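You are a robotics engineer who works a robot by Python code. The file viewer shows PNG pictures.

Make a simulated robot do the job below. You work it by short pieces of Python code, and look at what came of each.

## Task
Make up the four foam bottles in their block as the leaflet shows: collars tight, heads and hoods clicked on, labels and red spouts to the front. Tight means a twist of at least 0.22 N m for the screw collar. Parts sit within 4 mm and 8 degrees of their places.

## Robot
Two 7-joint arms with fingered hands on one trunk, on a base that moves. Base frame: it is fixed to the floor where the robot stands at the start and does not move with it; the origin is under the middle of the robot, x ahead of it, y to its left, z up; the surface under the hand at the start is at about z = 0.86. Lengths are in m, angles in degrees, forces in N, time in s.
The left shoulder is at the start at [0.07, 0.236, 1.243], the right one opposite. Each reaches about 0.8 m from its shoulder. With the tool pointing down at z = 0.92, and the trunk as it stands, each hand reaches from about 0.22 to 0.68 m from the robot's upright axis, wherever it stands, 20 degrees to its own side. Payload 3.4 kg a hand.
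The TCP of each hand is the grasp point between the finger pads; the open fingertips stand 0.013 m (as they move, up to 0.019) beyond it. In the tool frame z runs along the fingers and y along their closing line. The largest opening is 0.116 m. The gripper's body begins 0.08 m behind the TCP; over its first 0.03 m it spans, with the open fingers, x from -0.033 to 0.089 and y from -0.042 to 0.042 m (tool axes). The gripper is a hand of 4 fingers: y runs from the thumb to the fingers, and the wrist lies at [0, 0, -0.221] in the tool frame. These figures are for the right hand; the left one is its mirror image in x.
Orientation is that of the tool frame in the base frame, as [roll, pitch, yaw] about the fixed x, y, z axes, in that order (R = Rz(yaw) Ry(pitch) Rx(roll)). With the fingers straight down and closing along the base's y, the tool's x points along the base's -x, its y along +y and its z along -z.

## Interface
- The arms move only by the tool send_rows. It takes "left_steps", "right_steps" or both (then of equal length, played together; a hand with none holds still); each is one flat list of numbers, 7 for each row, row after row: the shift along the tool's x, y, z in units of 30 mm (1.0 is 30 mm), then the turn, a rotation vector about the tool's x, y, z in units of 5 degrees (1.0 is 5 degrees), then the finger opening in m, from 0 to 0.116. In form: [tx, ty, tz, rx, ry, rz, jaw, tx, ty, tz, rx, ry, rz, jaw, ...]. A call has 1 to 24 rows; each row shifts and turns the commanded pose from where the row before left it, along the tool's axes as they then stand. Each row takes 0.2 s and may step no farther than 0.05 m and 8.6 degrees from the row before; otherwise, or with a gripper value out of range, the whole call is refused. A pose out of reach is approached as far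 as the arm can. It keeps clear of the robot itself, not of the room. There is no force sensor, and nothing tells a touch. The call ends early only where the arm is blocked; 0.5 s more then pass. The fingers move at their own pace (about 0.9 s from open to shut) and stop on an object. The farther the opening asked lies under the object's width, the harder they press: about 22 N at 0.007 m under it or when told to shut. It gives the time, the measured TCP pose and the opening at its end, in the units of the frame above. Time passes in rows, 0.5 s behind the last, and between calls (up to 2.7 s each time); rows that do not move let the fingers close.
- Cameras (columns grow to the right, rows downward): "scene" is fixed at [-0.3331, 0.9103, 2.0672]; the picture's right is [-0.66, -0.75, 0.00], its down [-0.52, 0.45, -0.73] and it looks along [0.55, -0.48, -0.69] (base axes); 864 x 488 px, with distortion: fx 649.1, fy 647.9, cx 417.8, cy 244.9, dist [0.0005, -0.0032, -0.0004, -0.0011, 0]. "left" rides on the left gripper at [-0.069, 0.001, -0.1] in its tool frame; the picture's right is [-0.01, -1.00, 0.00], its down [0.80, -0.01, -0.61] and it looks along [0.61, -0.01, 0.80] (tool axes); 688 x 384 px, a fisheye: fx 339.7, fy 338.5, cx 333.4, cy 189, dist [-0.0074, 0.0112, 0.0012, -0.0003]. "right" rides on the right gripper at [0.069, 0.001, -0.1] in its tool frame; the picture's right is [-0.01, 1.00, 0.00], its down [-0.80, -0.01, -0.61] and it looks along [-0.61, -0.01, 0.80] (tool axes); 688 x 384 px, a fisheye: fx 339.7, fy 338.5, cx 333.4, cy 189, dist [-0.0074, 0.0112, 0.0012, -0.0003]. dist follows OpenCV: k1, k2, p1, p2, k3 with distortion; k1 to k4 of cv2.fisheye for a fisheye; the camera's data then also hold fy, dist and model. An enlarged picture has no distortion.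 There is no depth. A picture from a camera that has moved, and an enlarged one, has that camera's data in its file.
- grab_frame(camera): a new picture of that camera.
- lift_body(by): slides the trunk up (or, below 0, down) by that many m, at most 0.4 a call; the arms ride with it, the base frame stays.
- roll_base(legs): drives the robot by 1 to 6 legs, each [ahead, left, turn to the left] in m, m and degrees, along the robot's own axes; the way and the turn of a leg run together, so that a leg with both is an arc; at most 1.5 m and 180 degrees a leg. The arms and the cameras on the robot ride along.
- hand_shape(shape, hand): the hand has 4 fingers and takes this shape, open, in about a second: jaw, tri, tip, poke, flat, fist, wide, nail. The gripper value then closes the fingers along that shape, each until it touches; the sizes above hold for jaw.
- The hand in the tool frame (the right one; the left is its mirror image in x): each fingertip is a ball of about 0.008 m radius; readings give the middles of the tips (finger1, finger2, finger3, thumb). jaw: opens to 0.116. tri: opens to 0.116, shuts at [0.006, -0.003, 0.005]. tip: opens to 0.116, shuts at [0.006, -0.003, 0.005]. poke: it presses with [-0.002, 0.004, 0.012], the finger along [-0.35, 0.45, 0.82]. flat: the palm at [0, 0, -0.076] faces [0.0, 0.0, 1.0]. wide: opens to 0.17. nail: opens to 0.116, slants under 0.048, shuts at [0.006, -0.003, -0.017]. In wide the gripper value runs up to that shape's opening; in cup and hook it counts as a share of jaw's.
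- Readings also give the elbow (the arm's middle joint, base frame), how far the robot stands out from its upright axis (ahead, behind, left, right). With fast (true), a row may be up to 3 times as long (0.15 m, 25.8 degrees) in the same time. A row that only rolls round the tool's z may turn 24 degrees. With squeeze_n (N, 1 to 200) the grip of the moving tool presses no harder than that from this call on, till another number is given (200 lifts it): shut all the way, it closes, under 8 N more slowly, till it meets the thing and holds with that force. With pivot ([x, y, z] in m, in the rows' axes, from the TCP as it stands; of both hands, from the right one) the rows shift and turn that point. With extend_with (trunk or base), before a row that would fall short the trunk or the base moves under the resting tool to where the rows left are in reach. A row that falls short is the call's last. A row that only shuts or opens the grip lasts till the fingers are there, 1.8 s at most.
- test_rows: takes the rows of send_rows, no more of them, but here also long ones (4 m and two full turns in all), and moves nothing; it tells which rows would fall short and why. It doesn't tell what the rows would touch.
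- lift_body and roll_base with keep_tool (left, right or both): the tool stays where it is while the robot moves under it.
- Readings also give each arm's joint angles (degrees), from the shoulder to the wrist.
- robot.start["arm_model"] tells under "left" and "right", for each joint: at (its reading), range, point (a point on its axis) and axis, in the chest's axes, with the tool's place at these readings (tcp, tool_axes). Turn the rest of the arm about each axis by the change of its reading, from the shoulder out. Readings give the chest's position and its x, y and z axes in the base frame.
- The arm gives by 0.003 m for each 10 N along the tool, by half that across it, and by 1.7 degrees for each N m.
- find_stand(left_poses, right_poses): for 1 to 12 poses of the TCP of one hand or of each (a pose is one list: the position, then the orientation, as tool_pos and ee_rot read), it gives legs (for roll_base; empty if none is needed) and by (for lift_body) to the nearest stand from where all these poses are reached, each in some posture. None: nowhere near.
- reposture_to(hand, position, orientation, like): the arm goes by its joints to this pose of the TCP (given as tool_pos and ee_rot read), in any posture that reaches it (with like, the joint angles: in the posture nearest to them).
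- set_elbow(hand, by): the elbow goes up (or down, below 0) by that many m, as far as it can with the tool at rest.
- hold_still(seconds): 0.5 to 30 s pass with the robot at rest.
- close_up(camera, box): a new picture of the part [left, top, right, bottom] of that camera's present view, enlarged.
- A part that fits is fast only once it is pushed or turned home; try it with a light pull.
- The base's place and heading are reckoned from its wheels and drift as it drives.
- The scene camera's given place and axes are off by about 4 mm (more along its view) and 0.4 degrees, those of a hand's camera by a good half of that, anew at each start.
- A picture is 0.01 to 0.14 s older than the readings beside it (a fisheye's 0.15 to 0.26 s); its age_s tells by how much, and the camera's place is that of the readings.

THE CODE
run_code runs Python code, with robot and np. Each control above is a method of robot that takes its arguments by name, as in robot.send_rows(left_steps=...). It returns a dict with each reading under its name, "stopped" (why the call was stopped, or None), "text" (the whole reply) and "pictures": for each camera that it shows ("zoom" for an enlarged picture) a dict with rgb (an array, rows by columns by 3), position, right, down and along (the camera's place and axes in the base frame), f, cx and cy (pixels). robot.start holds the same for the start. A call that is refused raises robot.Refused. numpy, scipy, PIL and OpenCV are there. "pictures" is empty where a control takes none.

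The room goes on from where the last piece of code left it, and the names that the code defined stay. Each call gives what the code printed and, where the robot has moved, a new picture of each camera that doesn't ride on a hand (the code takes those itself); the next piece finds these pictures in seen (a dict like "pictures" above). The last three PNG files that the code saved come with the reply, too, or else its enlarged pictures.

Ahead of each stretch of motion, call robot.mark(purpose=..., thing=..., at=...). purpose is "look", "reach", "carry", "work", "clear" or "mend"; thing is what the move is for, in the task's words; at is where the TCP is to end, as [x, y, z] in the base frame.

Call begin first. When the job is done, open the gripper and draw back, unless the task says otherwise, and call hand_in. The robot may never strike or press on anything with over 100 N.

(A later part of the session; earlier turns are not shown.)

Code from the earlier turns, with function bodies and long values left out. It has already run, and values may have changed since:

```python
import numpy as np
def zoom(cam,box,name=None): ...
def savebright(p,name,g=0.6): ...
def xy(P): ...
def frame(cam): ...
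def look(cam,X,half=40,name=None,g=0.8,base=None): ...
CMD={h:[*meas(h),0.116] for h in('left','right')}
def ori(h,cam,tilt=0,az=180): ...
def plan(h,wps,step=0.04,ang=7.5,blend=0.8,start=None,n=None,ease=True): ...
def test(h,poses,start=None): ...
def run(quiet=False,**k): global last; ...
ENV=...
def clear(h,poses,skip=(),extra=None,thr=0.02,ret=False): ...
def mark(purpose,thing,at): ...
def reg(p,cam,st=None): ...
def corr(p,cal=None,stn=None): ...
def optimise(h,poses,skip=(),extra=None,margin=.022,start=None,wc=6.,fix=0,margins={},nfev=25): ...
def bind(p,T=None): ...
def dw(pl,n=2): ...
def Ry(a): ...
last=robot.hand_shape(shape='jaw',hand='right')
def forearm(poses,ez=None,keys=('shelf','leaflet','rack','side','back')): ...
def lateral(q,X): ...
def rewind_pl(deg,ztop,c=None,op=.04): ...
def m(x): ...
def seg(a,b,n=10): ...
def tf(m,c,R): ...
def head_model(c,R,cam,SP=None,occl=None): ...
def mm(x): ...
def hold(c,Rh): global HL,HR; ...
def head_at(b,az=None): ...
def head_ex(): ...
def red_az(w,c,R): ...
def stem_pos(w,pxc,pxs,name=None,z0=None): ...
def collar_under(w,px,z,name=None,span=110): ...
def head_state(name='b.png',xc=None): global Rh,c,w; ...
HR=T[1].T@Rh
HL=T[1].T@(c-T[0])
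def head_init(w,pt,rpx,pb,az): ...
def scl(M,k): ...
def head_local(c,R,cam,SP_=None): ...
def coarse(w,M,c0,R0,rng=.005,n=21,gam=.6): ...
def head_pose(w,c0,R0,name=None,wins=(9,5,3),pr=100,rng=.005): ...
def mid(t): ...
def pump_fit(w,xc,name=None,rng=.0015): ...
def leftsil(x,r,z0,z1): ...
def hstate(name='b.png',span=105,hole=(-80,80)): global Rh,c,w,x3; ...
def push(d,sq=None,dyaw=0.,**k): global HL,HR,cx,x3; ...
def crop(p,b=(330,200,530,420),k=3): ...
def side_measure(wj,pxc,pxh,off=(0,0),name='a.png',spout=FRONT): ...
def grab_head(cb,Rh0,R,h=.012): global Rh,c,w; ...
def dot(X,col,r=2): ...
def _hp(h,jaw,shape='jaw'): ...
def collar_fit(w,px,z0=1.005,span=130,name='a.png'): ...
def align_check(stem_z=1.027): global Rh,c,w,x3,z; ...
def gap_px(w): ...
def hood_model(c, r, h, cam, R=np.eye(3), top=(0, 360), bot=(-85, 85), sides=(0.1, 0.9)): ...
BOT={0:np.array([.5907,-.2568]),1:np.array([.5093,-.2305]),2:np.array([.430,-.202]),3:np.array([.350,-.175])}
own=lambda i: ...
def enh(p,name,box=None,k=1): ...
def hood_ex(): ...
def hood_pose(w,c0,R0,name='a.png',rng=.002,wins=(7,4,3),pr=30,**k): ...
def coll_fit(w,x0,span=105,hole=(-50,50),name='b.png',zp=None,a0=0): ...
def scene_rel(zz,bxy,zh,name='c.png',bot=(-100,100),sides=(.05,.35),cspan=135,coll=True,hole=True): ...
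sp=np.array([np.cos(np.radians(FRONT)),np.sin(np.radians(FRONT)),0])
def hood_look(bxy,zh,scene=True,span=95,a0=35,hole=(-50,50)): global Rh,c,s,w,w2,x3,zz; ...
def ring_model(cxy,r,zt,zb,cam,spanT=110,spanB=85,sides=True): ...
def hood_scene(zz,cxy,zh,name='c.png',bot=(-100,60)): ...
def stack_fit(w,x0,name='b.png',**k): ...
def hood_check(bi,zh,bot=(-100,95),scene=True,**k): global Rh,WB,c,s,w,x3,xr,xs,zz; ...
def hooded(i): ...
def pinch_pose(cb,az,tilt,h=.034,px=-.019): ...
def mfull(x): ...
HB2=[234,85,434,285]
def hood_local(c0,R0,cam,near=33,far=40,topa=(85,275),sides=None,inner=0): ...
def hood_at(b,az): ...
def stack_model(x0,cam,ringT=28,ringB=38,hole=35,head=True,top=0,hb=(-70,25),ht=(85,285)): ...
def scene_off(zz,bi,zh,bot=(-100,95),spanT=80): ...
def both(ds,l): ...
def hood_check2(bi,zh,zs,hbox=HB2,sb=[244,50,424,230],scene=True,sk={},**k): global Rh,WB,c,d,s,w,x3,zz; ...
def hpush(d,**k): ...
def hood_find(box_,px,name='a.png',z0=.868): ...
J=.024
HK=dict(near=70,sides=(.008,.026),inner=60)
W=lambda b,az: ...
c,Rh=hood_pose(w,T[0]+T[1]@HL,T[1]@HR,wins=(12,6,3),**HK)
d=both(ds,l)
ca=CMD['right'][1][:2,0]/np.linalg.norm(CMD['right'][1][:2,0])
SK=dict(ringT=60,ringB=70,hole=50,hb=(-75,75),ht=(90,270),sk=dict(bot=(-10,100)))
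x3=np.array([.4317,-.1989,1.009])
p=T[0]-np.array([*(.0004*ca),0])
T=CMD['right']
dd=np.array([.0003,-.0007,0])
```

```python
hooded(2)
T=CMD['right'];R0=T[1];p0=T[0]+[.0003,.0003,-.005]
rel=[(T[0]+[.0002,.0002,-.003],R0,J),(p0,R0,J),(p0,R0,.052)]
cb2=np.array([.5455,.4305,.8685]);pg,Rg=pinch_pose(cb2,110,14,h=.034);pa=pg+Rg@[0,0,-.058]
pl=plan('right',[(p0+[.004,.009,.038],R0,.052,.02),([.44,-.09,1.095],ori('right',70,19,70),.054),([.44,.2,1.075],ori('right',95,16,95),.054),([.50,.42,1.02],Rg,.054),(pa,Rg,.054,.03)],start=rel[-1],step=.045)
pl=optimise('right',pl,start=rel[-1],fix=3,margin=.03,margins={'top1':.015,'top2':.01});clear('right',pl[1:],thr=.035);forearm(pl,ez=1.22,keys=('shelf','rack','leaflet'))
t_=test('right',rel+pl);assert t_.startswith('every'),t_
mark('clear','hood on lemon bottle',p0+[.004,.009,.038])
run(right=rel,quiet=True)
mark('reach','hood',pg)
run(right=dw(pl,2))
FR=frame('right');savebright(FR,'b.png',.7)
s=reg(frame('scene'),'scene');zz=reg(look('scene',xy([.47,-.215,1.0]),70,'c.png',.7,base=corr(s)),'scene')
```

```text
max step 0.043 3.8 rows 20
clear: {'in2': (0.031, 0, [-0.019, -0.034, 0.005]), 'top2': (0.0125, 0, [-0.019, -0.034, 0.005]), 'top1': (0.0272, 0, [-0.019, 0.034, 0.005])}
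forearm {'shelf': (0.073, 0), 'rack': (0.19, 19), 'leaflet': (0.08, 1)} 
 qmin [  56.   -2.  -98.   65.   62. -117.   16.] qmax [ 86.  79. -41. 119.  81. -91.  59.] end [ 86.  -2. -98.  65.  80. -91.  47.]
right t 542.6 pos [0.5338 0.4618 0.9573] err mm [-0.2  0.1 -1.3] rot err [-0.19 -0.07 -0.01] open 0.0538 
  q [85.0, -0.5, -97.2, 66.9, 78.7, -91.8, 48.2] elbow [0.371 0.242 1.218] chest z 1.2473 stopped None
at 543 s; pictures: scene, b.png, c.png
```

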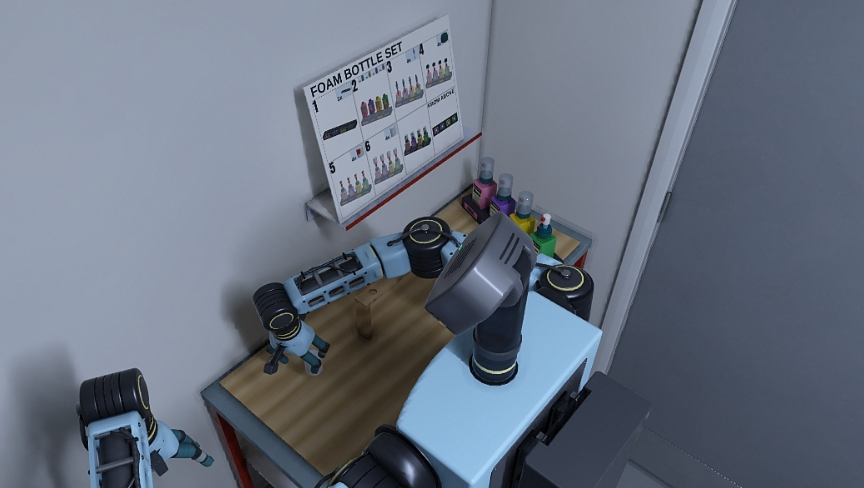

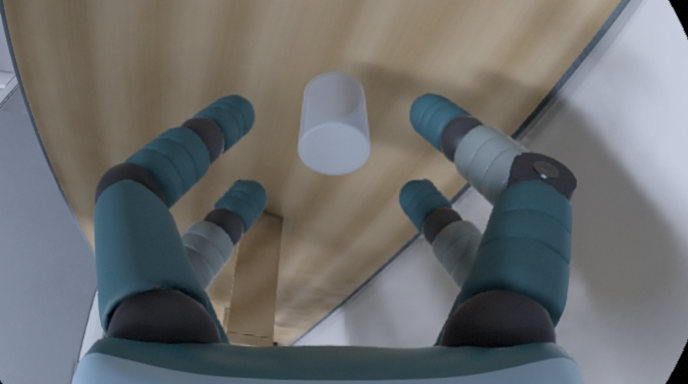

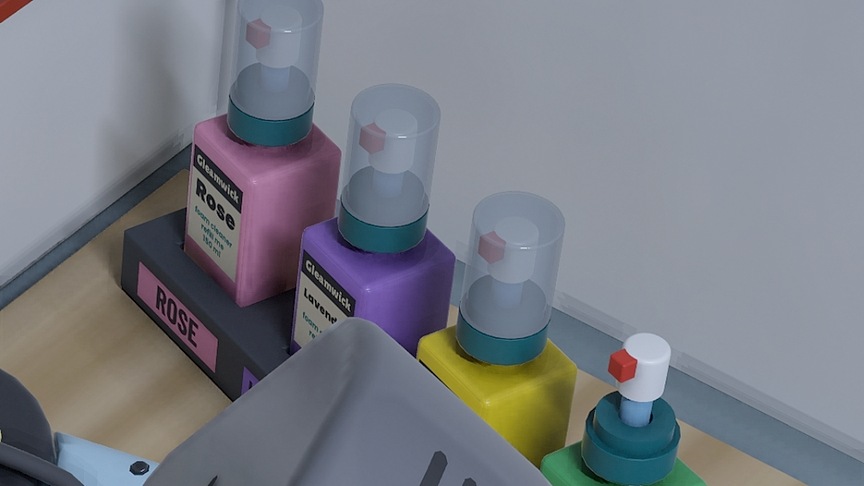

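```python
cb,w=hood_find([264,54,404,194],(344,470),name='b.png')
assert np.linalg.norm(cb[:2]-cb2[:2])<.006
cb=np.array([cb[0],cb[1],.869]);pg,Rg=pinch_pose(cb,110,14,h=.034)
pl=plan('right',[(pg+Rg@[0,0,-.026],Rg,.054,.02),(pg,Rg,.051,.015)])
clear('right',pl,skip=('hood2',),thr=.03)
run(right=dw(pl,1))
J=.026
run(right=[(pg,Rg,J)],squeeze_n=20)
print(last['right_fingertips'])
w=bind(zoom('right',HB2))
c,Rh=hood_pose(w,cb,np.eye(3),wins=(16,10,5),near=60,far=0,sides=(.010,.026),pr=100,rng=.004)
c,Rh=hood_pose(w,c,Rh,wins=(4,3),rng=.0002,**HK)
```

```text
hood bottom [0.5468 0.4298 0.8699] tilt deg [-0.48  0.76] (0.2, 0.98) in tool [-0.0118  0.0012  0.0944] top [-0.0222  0.001   0.0499]
hood bottom [0.5468 0.4298 0.8695] tilt deg [-0.26  0.1 ] (0.26, 0.97) in tool [-0.0118  0.0012  0.0948] top [-0.0227  0.001   0.0504]
clear: {'table': (0.0164, 4, [0.019, -0.034, 0.005])}
right t 544.1 pos [0.5377 0.4466 0.9033] err mm [-2.4 -1.2  0.5] rot err [-0.19 -0.07 -0.01] open 0.0514 
  q [81.4, 0.0, -101.9, 64.4, 77.3, -85.7, 47.1] elbow [0.368 0.237 1.199] chest z 1.2426 stopped None
right t 545.5 pos [0.538  0.4474 0.9033] err mm [-2.  -0.4  0.5] rot err [-0.19 -0.07 -0.01] open 0.025 
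  q [81.4, 0.0, -101.9, 64.4, 77.3, -85.7, 47.1] elbow [0.368 0.237 1.199] chest z 1.2427 stopped None
[[0.0183, 0.0214, 0.0036], [-0.0187, 0.0246, 0.0066], [-0.0189, -0.0253, 0.0052], [0.0174, -0.0208, 0.0056]]
hood bottom [0.5468 0.4307 0.8688] tilt deg [-0.31  1.21] (0.31, 0.87) in tool [-0.0096  0.0005  0.0375] top [-0.0197  0.0006 -0.0071]
hood bottom [0.5469 0.4309 0.8687] tilt deg [-0.13  0.03] (0.27, 0.81) in tool [-0.0094  0.0007  0.0376] top [-0.0204  0.0006 -0.0068]
at 546 s; pictures: scene, b.png, a.png
```

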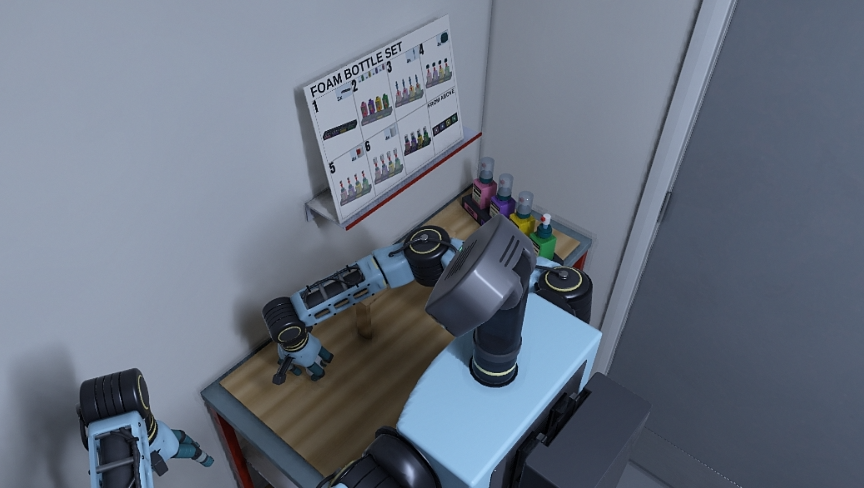

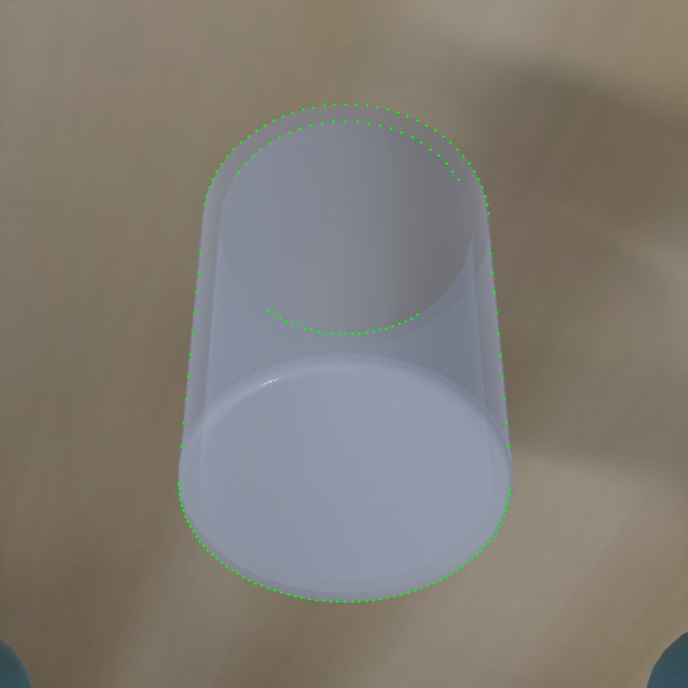

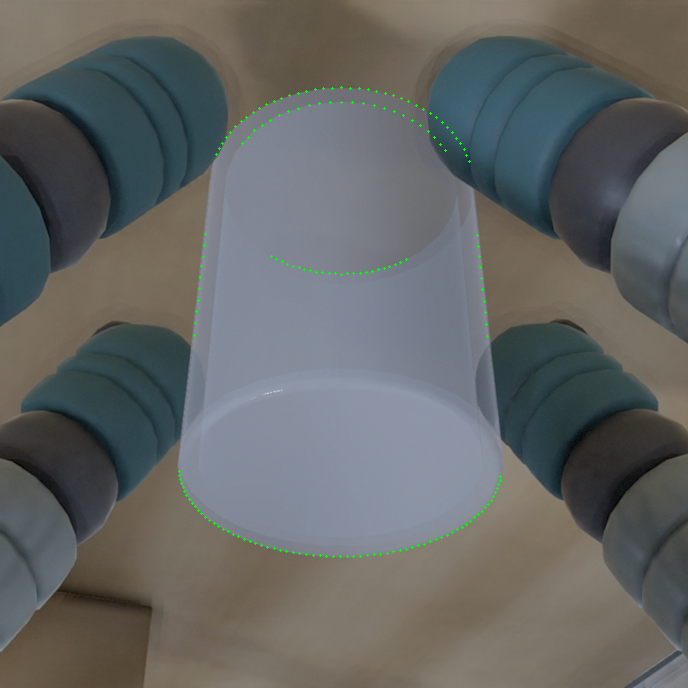

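```python
hold(c,Rh);ENV.pop('hood2',None);ex=hood_ex();T=CMD['right']
W=lambda b,az:(*hood_at(b,az),J)
BOT[3]=np.array([.3508,-.174])
p,R=hood_at([*BOT[3],.998],63);clear('right',[(p,R,.052)],skip=own(3),thr=.03)
pe,Re=hood_at([*BOT[3],1.049],63)
pl=plan('right',[(T[0]+[-.004,0,.03],Rg,J,.02),W([.50,.40,.965],106),W([.43,.26,1.025],96),W([.36,-.09,1.075],69),(pe+[0,.012,.010],Re,J,.03),(pe,Re,J,.015)],step=.045)
pl=optimise('right',pl,extra=ex,fix=2,margin=.03,margins={'top3':.006,'in3':.006,'table':.01,'top2':.02});clear('right',pl[1:],extra=ex,thr=.035)
forearm(pl,ez=1.22,keys=('shelf','side','leaflet','rack','top2','top3'))
t_=test('right',pl);assert t_.startswith('every'),t_
mark('carry','hood to jasmine bottle',pe)
run(right=dw(pl,2))
T=CMD['right'];w=bind(zoom('right',HB2));c,Rh=hood_pose(w,T[0]+T[1]@HL,T[1]@HR,wins=(12,6,3),name='d.png',**HK);print(last['right_fingertips'])
WB=bind(zoom('right',[254,20,414,180]))
s=reg(frame('scene'),'scene');zz=reg(look('scene',xy([*BOT[3],1.035]),40,None,.7,base=corr(s)),'scene')
x3=stack_fit(WB,np.array([*(BOT[3]+[.001,.002]),1.008]),name='a.png',ringT=110,ringB=75,hole=60,top=110,hb=(-75,75),ht=(90,270))
ds,l=scene_off(zz,3,1.048,bot=(-10,100));d=both(ds,l)
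ca=CMD['right'][1][:2,0]/np.linalg.norm(CMD['right'][1][:2,0]);print('along cam',(c-x3)[:2]@ca*1e3,'both says',d[:2]@ca*1e3)
```

```text
clear: {'top2': (0.017, 0, [-0.019, 0.042, -0.02])}
max step 0.044 3.3 rows 20
clear: {'table': (0.0305, 0, [-0.007, -0.01, 0.031]), 'in3': (0.019, 18, [-0.021, -0.003, 0.034]), 'top3': (0.008, 18, [-0.014, 0.011, 0.033])}
forearm {'shelf': (0.084, 2), 'side': (0.204, 19), 'leaflet': (0.11, 2), 'rack': (0.166, 0), 'top2': (0.228, 19), 'top3': (0.202, 9)} 
 qmin [ -48.   -2. -109.   63.   71. -117.   19.] qmax [ 87.  83.  63. 126.  86. -82.  67.] end [ -48.   81.   63.   95.   71. -111.   19.]
right t 551.2 pos [ 0.3573 -0.1594  1.0809] err mm [-1.2 -1.8 -2.3] rot err [0.06 0.06 0.16] open 0.0257 
  q [92.1, 98.9, -82.3, 94.9, 77.3, -104.9, 19.9] elbow [ 0.081 -0.062  1.245] chest z 1.242 stopped None
hood bottom [ 0.3513 -0.1741  1.0494] tilt deg [-0.03  0.13] (0.21, 0.88) in tool [-0.0094  0.0011  0.0371] top [-0.0203  0.001  -0.0072]
[[0.0183, 0.0214, 0.0036], [-0.0188, 0.0228, 0.0054], [-0.0184, -0.0232, 0.0054], [0.017, -0.0213, 0.005]]
stack [ 0.3519 -0.1728  1.0084] (1.1, 0.61) hood-stack mm [-0.6  -1.38 40.99]
scene: ring [0.24 0.33] (0.51, 0.95) hood-ring lateral 2.36, rim over ring 48.21 mm (1.15, 0.56) l [0.9  0.44]
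hand lateral 0.10 [ 0.89 -0.46] -> hood-collar [1.41 2.51]
along cam -1.504378623241859 both says 2.873606317830601
at 551 s; pictures: scene, a.png, b.png, c.png
```

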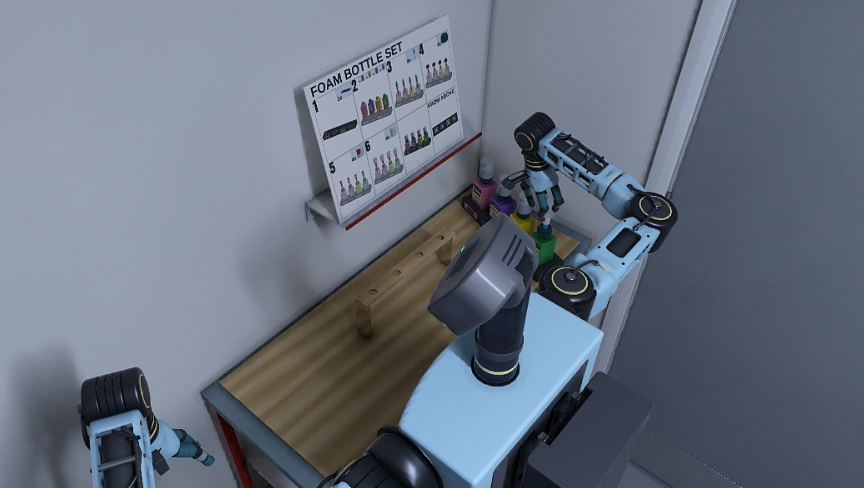

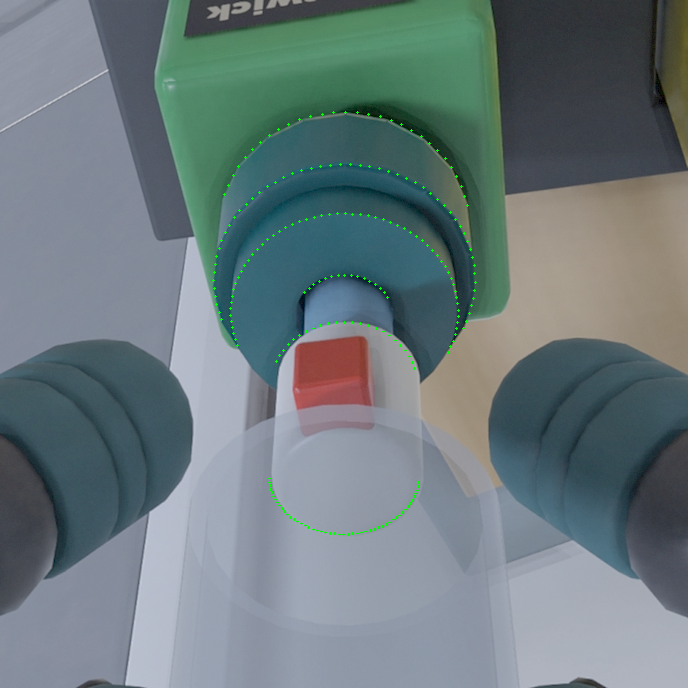

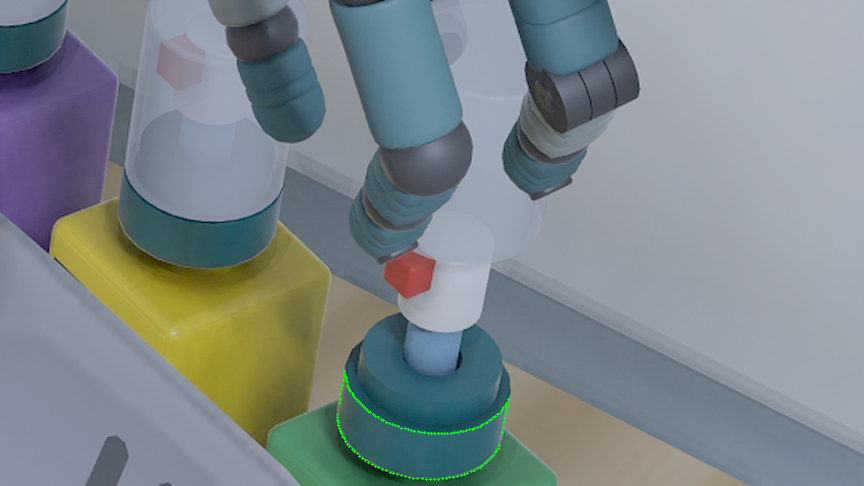

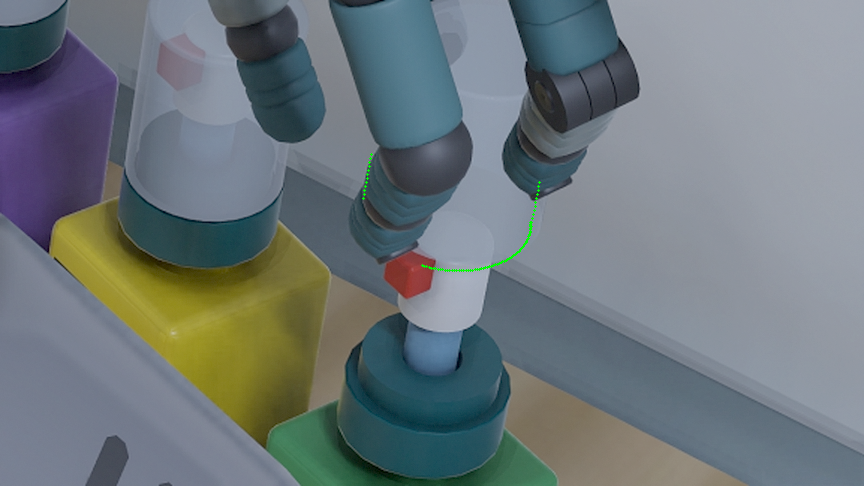

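```python
d=np.array([.0004,.0003,0]);T=CMD['right'];p=T[0].copy()
pl=plan('right',[(p-d+.0012*sp+[0,0,-.005],None,J,.005),(p-d+.0012*sp+[0,0,-.023],None,J,.006),(p-d+[0,0,-.039],None,J,.006)],blend=.3)
run(right=dw(pl,2));print(last['right_fingertips'])
hood_check2(3,1.009,1.008,**SK);print('along cam',(c-x3)[:2]@ca*1e3,'both says',d[:2]@ca*1e3)
```

```text
right t 553.5 pos [ 0.3586 -0.1598  1.0436] err mm [ 0.5 -2.  -0.6] rot err [0.06 0.06 0.16] open 0.0257 
  q [88.6, 99.7, -86.0, 95.7, 77.6, -98.0, 21.6] elbow [ 0.074 -0.06   1.244] chest z 1.242 stopped None
[[0.0183, 0.0214, 0.0036], [-0.0188, 0.0228, 0.0054], [-0.0184, -0.0232, 0.0054], [0.017, -0.0213, 0.005]]
hood bottom [ 0.3508 -0.1745  1.0107] tilt deg [0.43 1.16] (0.36, 0.85) in tool [-0.0095  0.0011  0.0369] top [-0.0195  0.0009 -0.0077]
stack [ 0.3523 -0.1741  1.0067] (1.43, 0.51) hood-stack mm [-1.43 -0.4   3.98]
scene: ring [0.08 0.27] (0.57, 0.84) hood-ring lateral 0.50, rim over ring 12.44 mm (0.13, 0.87) l [0.9  0.44]
hand lateral -1.09 [ 0.89 -0.46] -> hood-collar [-0.31  1.78]
along cam -1.007012962454123 both says 1.4434102412817316
at 554 s; pictures: scene, a.png, b.png, c.png
```

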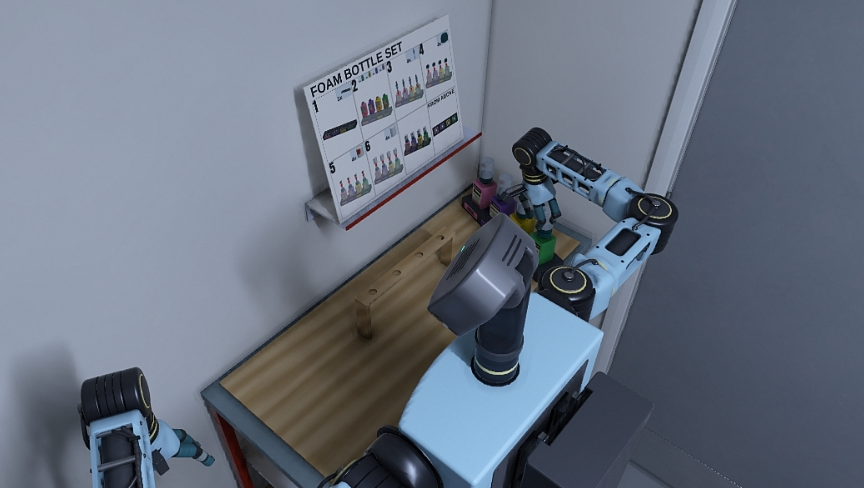

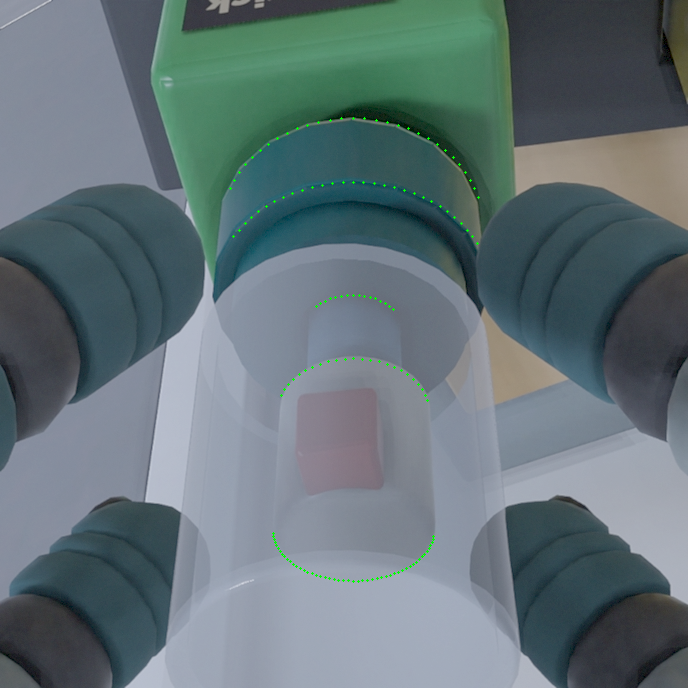

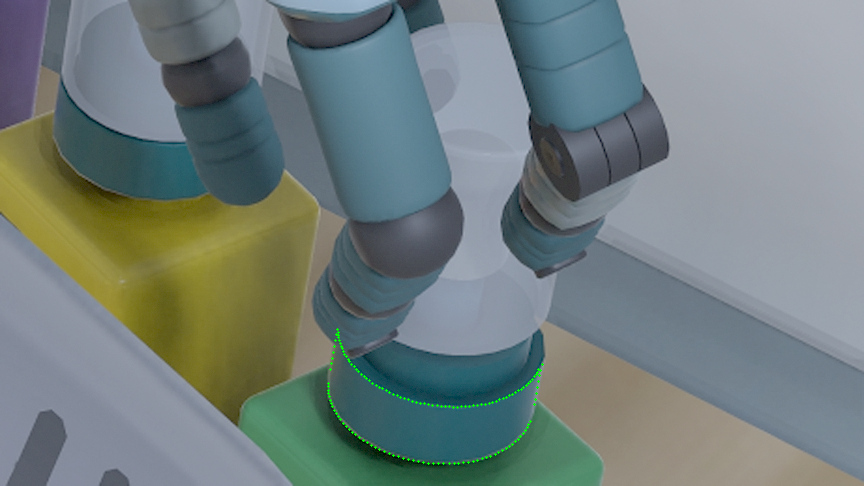

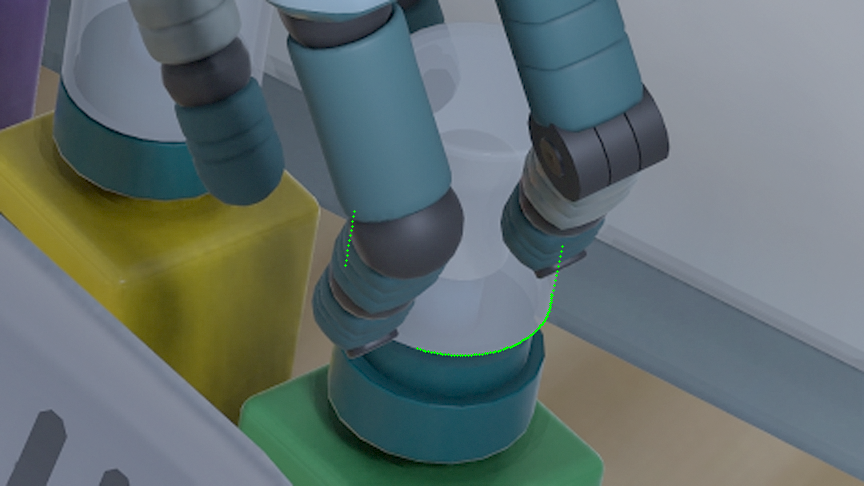

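```python
T=CMD['right'];p=T[0]-np.array([-.0003,.0011,0])
run(right=dw([(p+[0,0,-.0012],T[1],J),(p+[0,0,-.003],T[1],J)],2))
hood_check2(3,1.006,1.007,**SK);print('along cam',(c-x3)[:2]@ca*1e3,'both says',d[:2]@ca*1e3)
```

```text
right t 554.4 pos [ 0.3563 -0.1597  1.0417] err mm [-2.1 -0.7  0.5] rot err [0.06 0.06 0.16] open 0.0257 
  q [88.3, 99.9, -86.3, 95.8, 77.6, -97.3, 21.6] elbow [ 0.074 -0.06   1.244] chest z 1.242 stopped None
hood bottom [ 0.351  -0.1756  1.0078] tilt deg [0.67 1.73] (0.42, 0.85) in tool [-0.0096  0.001   0.0368] top [-0.0191  0.0008 -0.0079]
stack [ 0.353  -0.1742  1.007 ] (1.37, 0.53) hood-stack mm [-2.   -1.33  0.75]
scene: ring [0.08 0.27] (0.62, 0.8) hood-ring lateral -0.42, rim over ring 9.32 mm (0.11, 0.86) l [0.9  0.44]
hand lateral -1.17 [ 0.89 -0.46] -> hood-collar [-0.88  0.84]
along cam -2.09289505684025 both says 0.34879272409444584
at 554 s; pictures: scene, a.png, b.png, c.png
```

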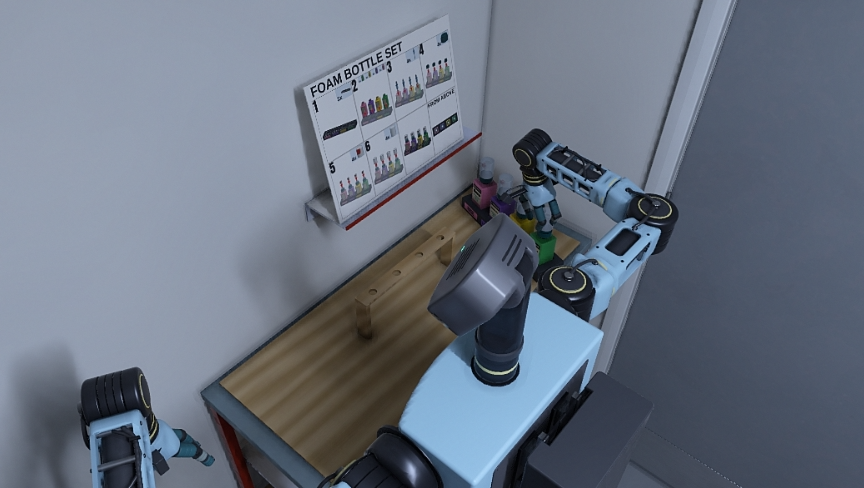

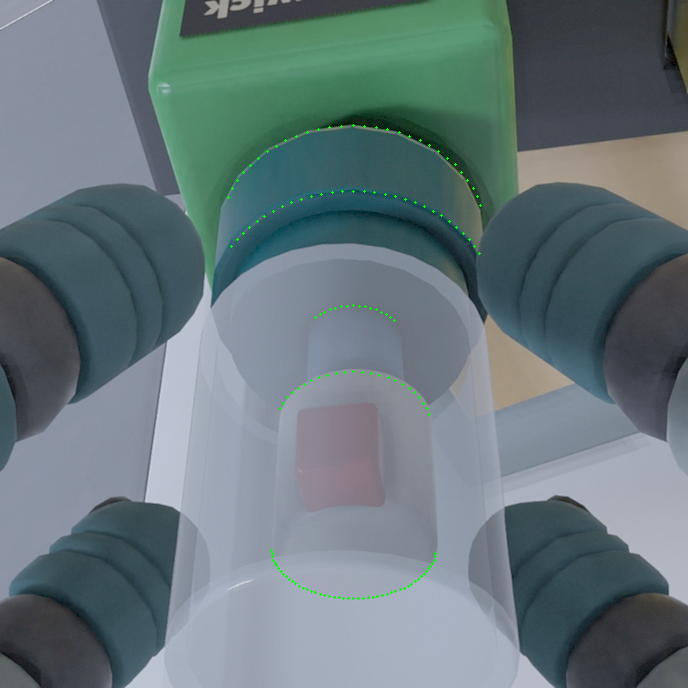

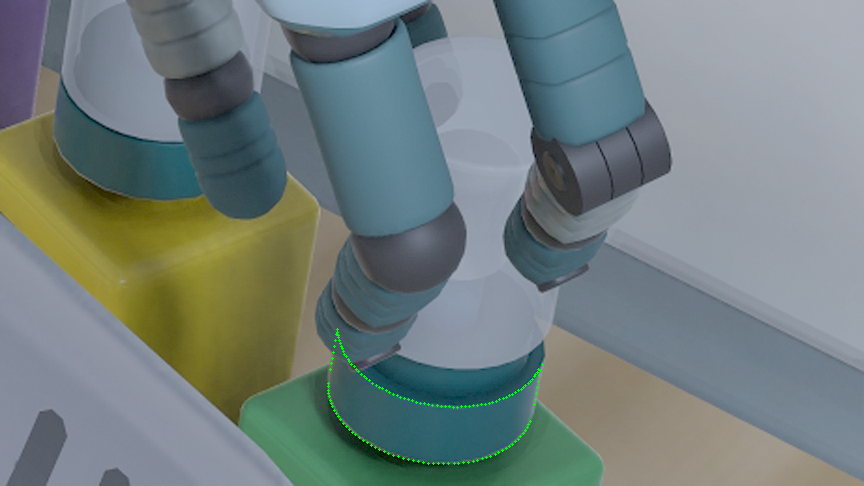

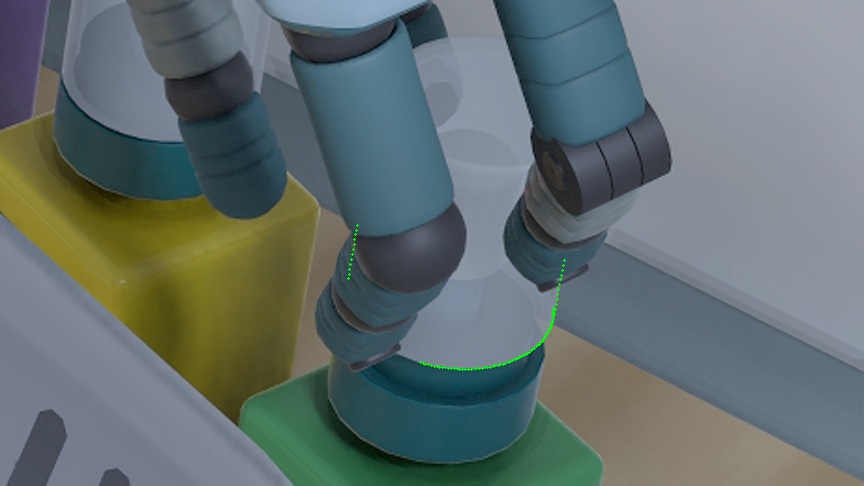

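```python
T=CMD['right'];p=T[0]+.0009*np.array([.89,-.46,0])
mark('work','hood on jasmine bottle',p+[0,0,-.0095])
run(right=dw([(p+[0,0,-.0002],T[1],J),(p+[0,0,-.0008],T[1],J),(p+[0,0,-.003],T[1],J),(p+[0,0,-.005],T[1],J)],2))
hood_check2(3,1.002,1.007,**SK);print('along cam',(c-x3)[:2]@ca*1e3,'both says',d[:2]@ca*1e3)
```

```text
right t 555.7 pos [ 0.3591 -0.16    1.0374] err mm [-0.1 -0.6  1.2] rot err [-0.07  0.02  0.08] open 0.0257 
  q [87.8, 99.4, -86.6, 95.2, 77.5, -96.6, 21.6] elbow [ 0.08  -0.062  1.245] chest z 1.2413 stopped None
hood bottom [ 0.3516 -0.1758  1.003 ] tilt deg [0.76 0.28] (0.26, 0.77) in tool [-0.0096  0.0007  0.0365] top [-0.0201  0.0011 -0.0079]
stack [ 0.3518 -0.1735  1.0059] (1.04, 0.58) hood-stack mm [-0.21 -2.32 -2.91]
scene: ring [ 0.25 -0.36] (0.55, 0.82) hood-ring lateral 0.56, rim over ring 7.94 mm (0.11, 0.88) l [0.9  0.44]
hand lateral 0.89 [ 0.89 -0.46] -> hood-collar [ 0.81 -0.38]
along cam -2.16638436613484 both says 0.03035191361993767
at 556 s; pictures: scene, a.png, b.png, c.png
```

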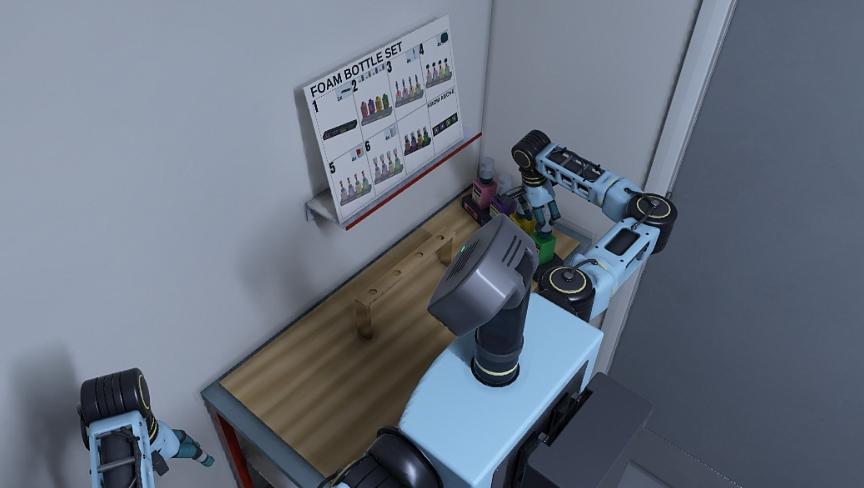

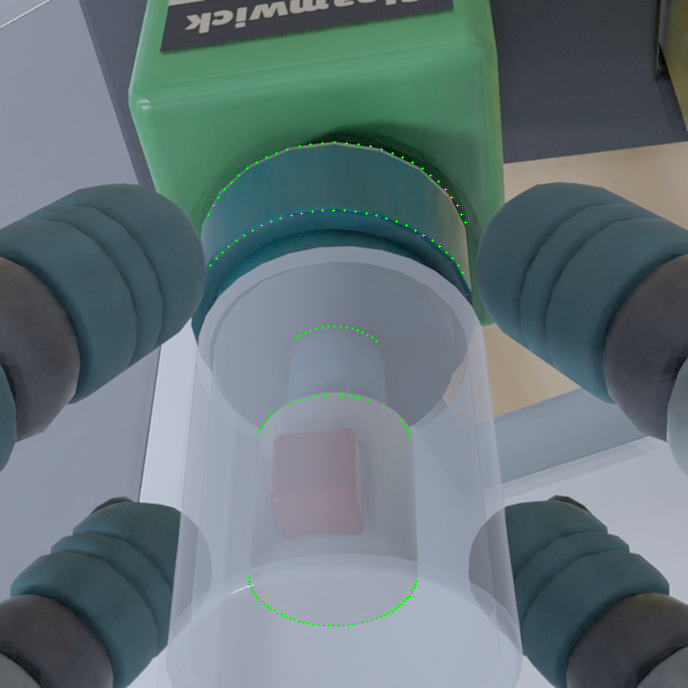

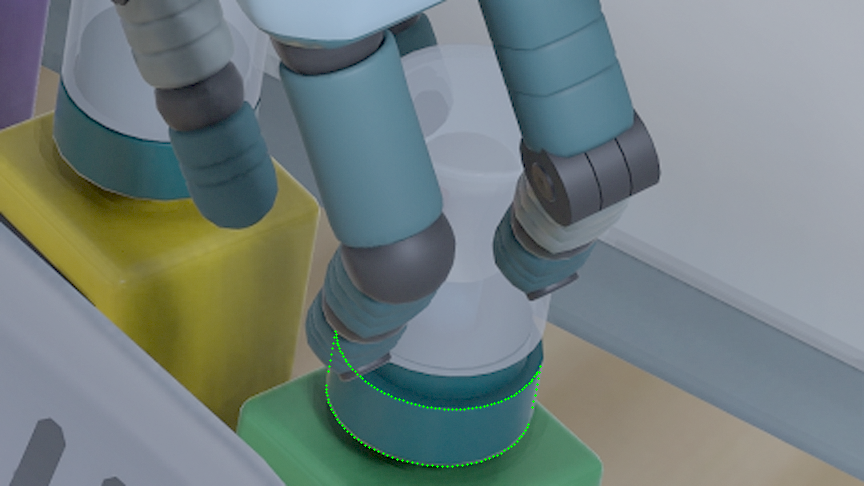

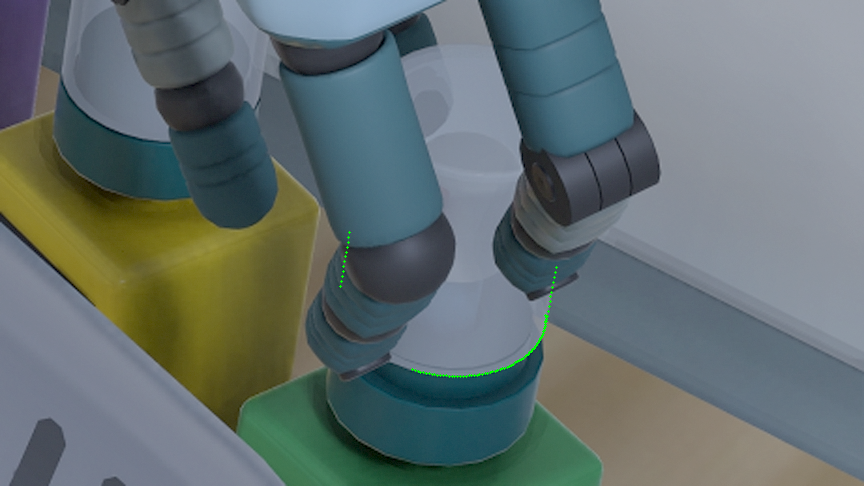

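```python
T=CMD['right'];d=np.array([.0008,-.0004,0]);p=T[0]-d
run(right=dw([(T[0]-.5*d+[0,0,.0018],T[1],J),(p+[0,0,.0018],T[1],J),(p+[0,0,0],T[1],J),(p+[0,0,-.001],T[1],J)],2))
hood_check2(3,1.002,1.007,**SK);print('along cam',(c-x3)[:2]@ca*1e3,'both says',d[:2]@ca*1e3)
```

```text
right t 557.0 pos [ 0.3577 -0.16    1.0364] err mm [-0.7 -1.   1.2] rot err [-0.03  0.11  0.06] open 0.0256 
  q [87.7, 99.6, -86.5, 95.5, 77.5, -96.6, 21.7] elbow [ 0.081 -0.063  1.246] chest z 1.2412 stopped None
hood bottom [ 0.3508 -0.1753  1.002 ] tilt deg [ 0.55 -0.28] (0.29, 0.76) in tool [-0.0095  0.0007  0.0365] top [-0.0205  0.0011 -0.0078]
stack [ 0.351  -0.1731  1.0051] (0.97, 0.65) hood-stack mm [-0.15 -2.21 -3.11]
scene: ring [-0.51 -0.89] (0.49, 0.86) hood-ring lateral 0.52, rim over ring 7.77 mm (0.11, 0.88) l [0.9  0.44]
hand lateral 0.89 [ 0.89 -0.46] -> hood-collar [ 0.78 -0.42]
along cam -2.036634018603109 both says -0.02026602713416003
at 557 s; pictures: scene, a.png, b.png, c.png
```

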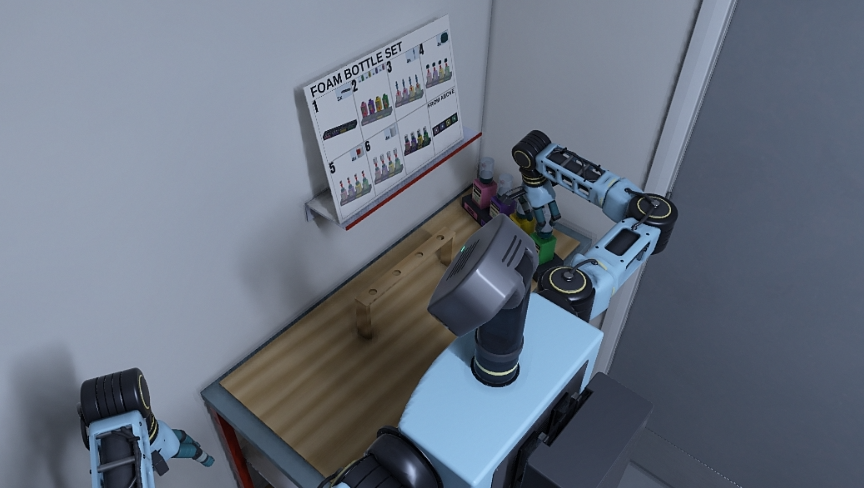

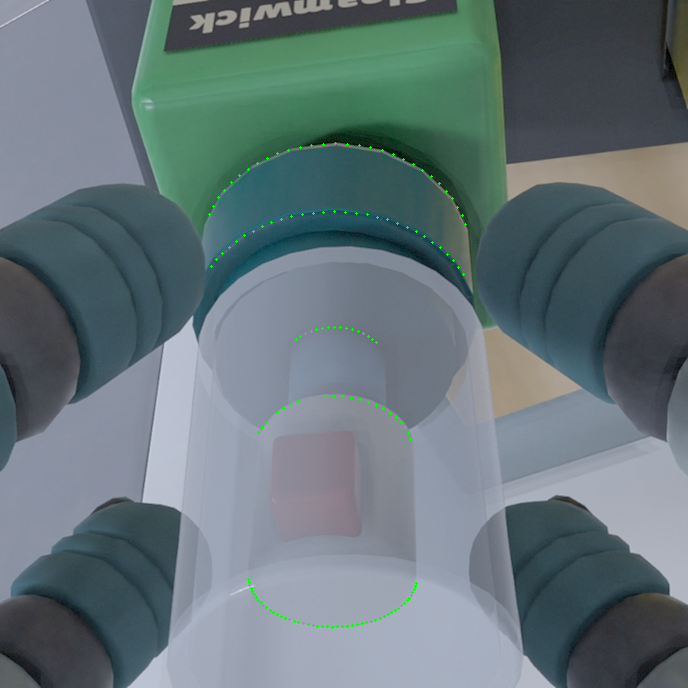

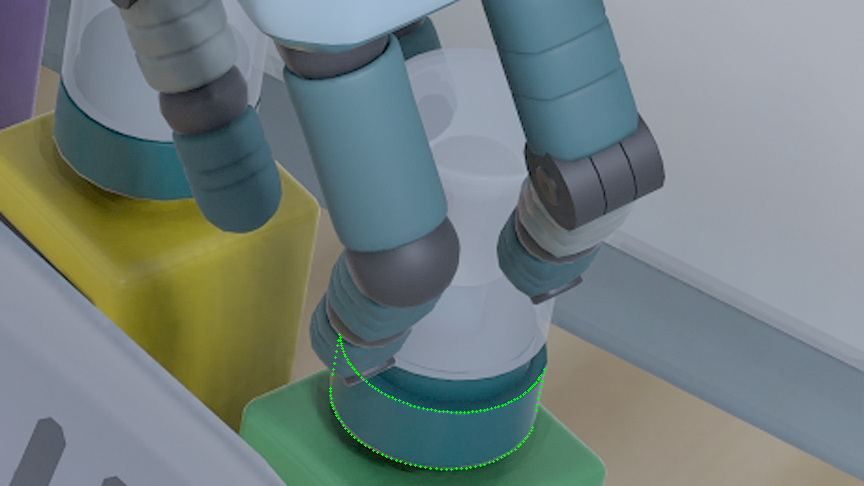

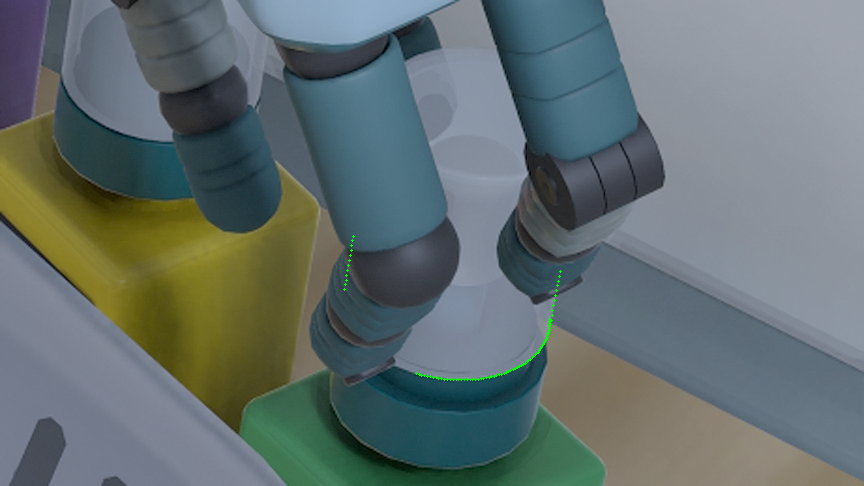

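```python
T=CMD['right']
mark('mend','hood on jasmine bottle',T[0]+[0,0,.0052])
run(right=dw([(T[0]+[0,0,.003],T[1],J),(T[0]+[0,0,.0052],T[1],J)],2))
hood_check2(3,1.006,1.007,**SK);print('along cam',(c-x3)[:2]@ca*1e3,'both says',d[:2]@ca*1e3)
```

```text
right t 557.9 pos [ 0.3569 -0.1597  1.0389] err mm [-1.5 -0.7 -1.5] rot err [0.15 0.02 0.06] open 0.0254 
  q [87.8, 99.9, -86.2, 95.6, 77.7, -97.0, 21.5] elbow [ 0.077 -0.063  1.245] chest z 1.2419 stopped None
hood bottom [ 0.3511 -0.1755  1.0069] tilt deg [0.3  0.48] (0.24, 0.83) in tool [-0.0094  0.001   0.0369] top [-0.02    0.001  -0.0076]
stack [ 0.3524 -0.1735  1.0092] (1.25, 0.57) hood-stack mm [-1.37 -1.96 -2.29]
scene: ring [0.13 0.01] (0.67, 0.83) hood-ring lateral -0.58, rim over ring 8.10 mm (0.13, 0.87) l [0.9  0.44]
hand lateral -0.32 [ 0.89 -0.46] -> hood-collar [-0.51 -0.29]
along cam -2.371186447837267 both says -0.48891159210427476
at 558 s; pictures: scene, a.png, b.png, c.png
```

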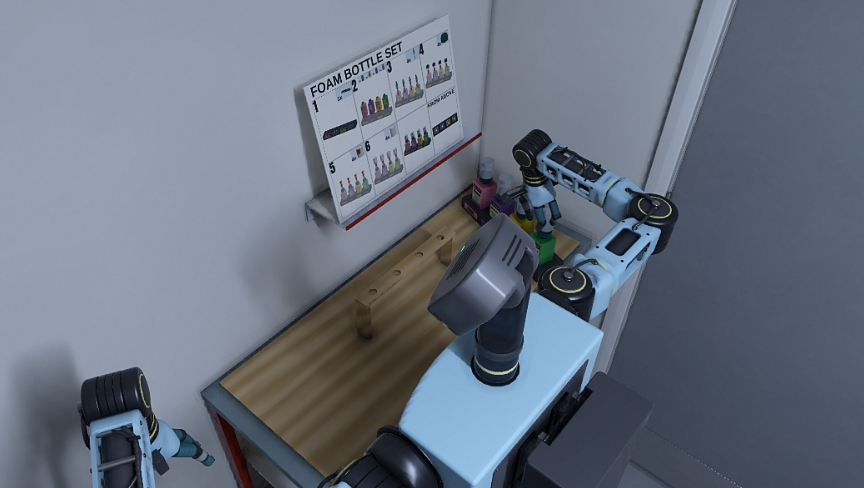

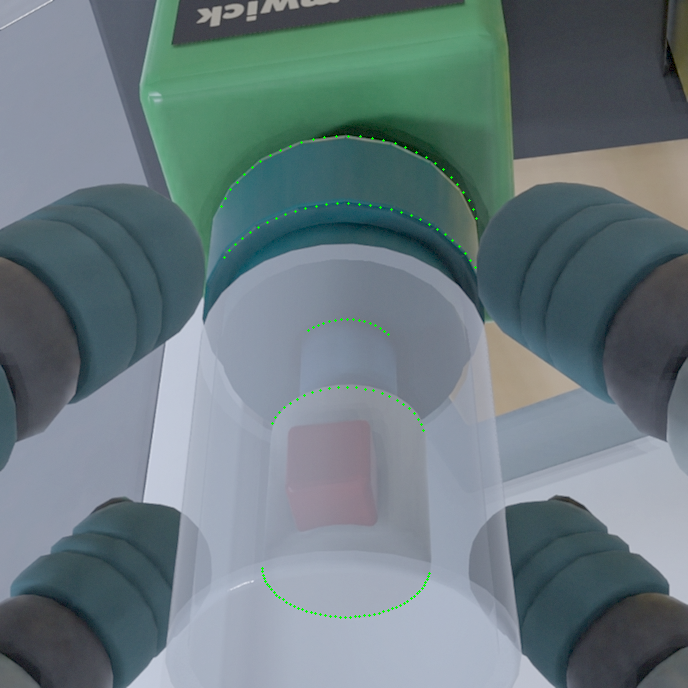

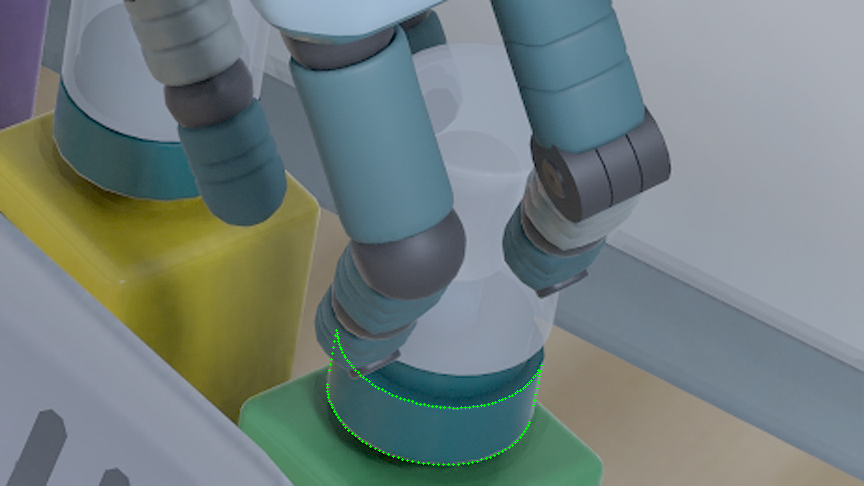

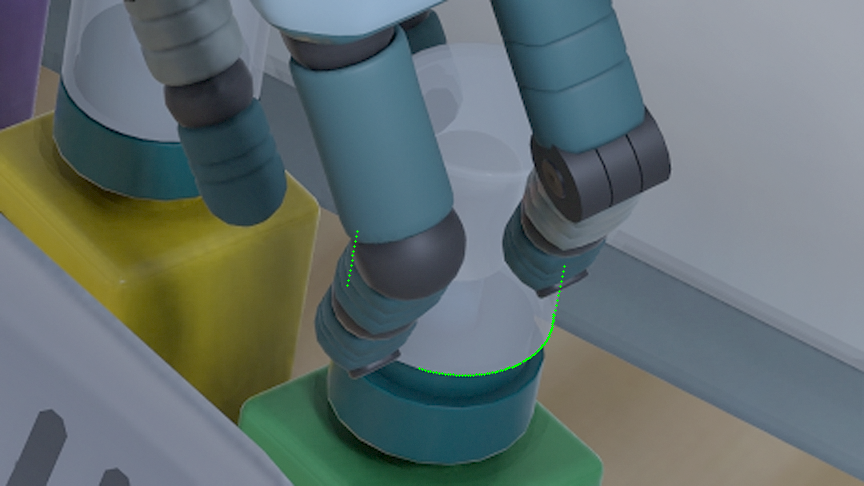

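```python
mark('work','hood on jasmine bottle',CMD['right'][0]+[0,0,-.0095])
hpush(.005)
hood_check2(3,1.002,1.007,**SK);print('along cam',(c-x3)[:2]@ca*1e3,'both says',d[:2]@ca*1e3)
```

```text
right t 558.8 pos [ 0.3574 -0.161   1.0345] err mm [-1.  -2.  -0.9] rot err [0.15 0.02 0.06] open 0.0254 
  q [87.5, 99.9, -86.6, 95.6, 77.7, -96.2, 21.7] elbow [ 0.077 -0.063  1.245] chest z 1.242 stopped None
hood bottom [ 0.3511 -0.1754  1.0018] tilt deg [0.17 0.15] (0.35, 0.79) in tool [-0.0093  0.001   0.0369] top [-0.0202  0.001  -0.0075]
stack [ 0.3526 -0.1734  1.0068] (1.19, 0.58) hood-stack mm [-1.55 -1.98 -4.98]
scene: ring [0.12 0.01] (0.74, 0.79) hood-ring lateral -0.68, rim over ring 4.35 mm (0.15, 0.88) l [0.9  0.44]
hand lateral -0.47 [ 0.89 -0.46] -> hood-collar [-0.65 -0.23]
along cam -2.4662209974455274 both says -0.49803520585900773
at 559 s; pictures: scene, a.png, b.png, c.png
```

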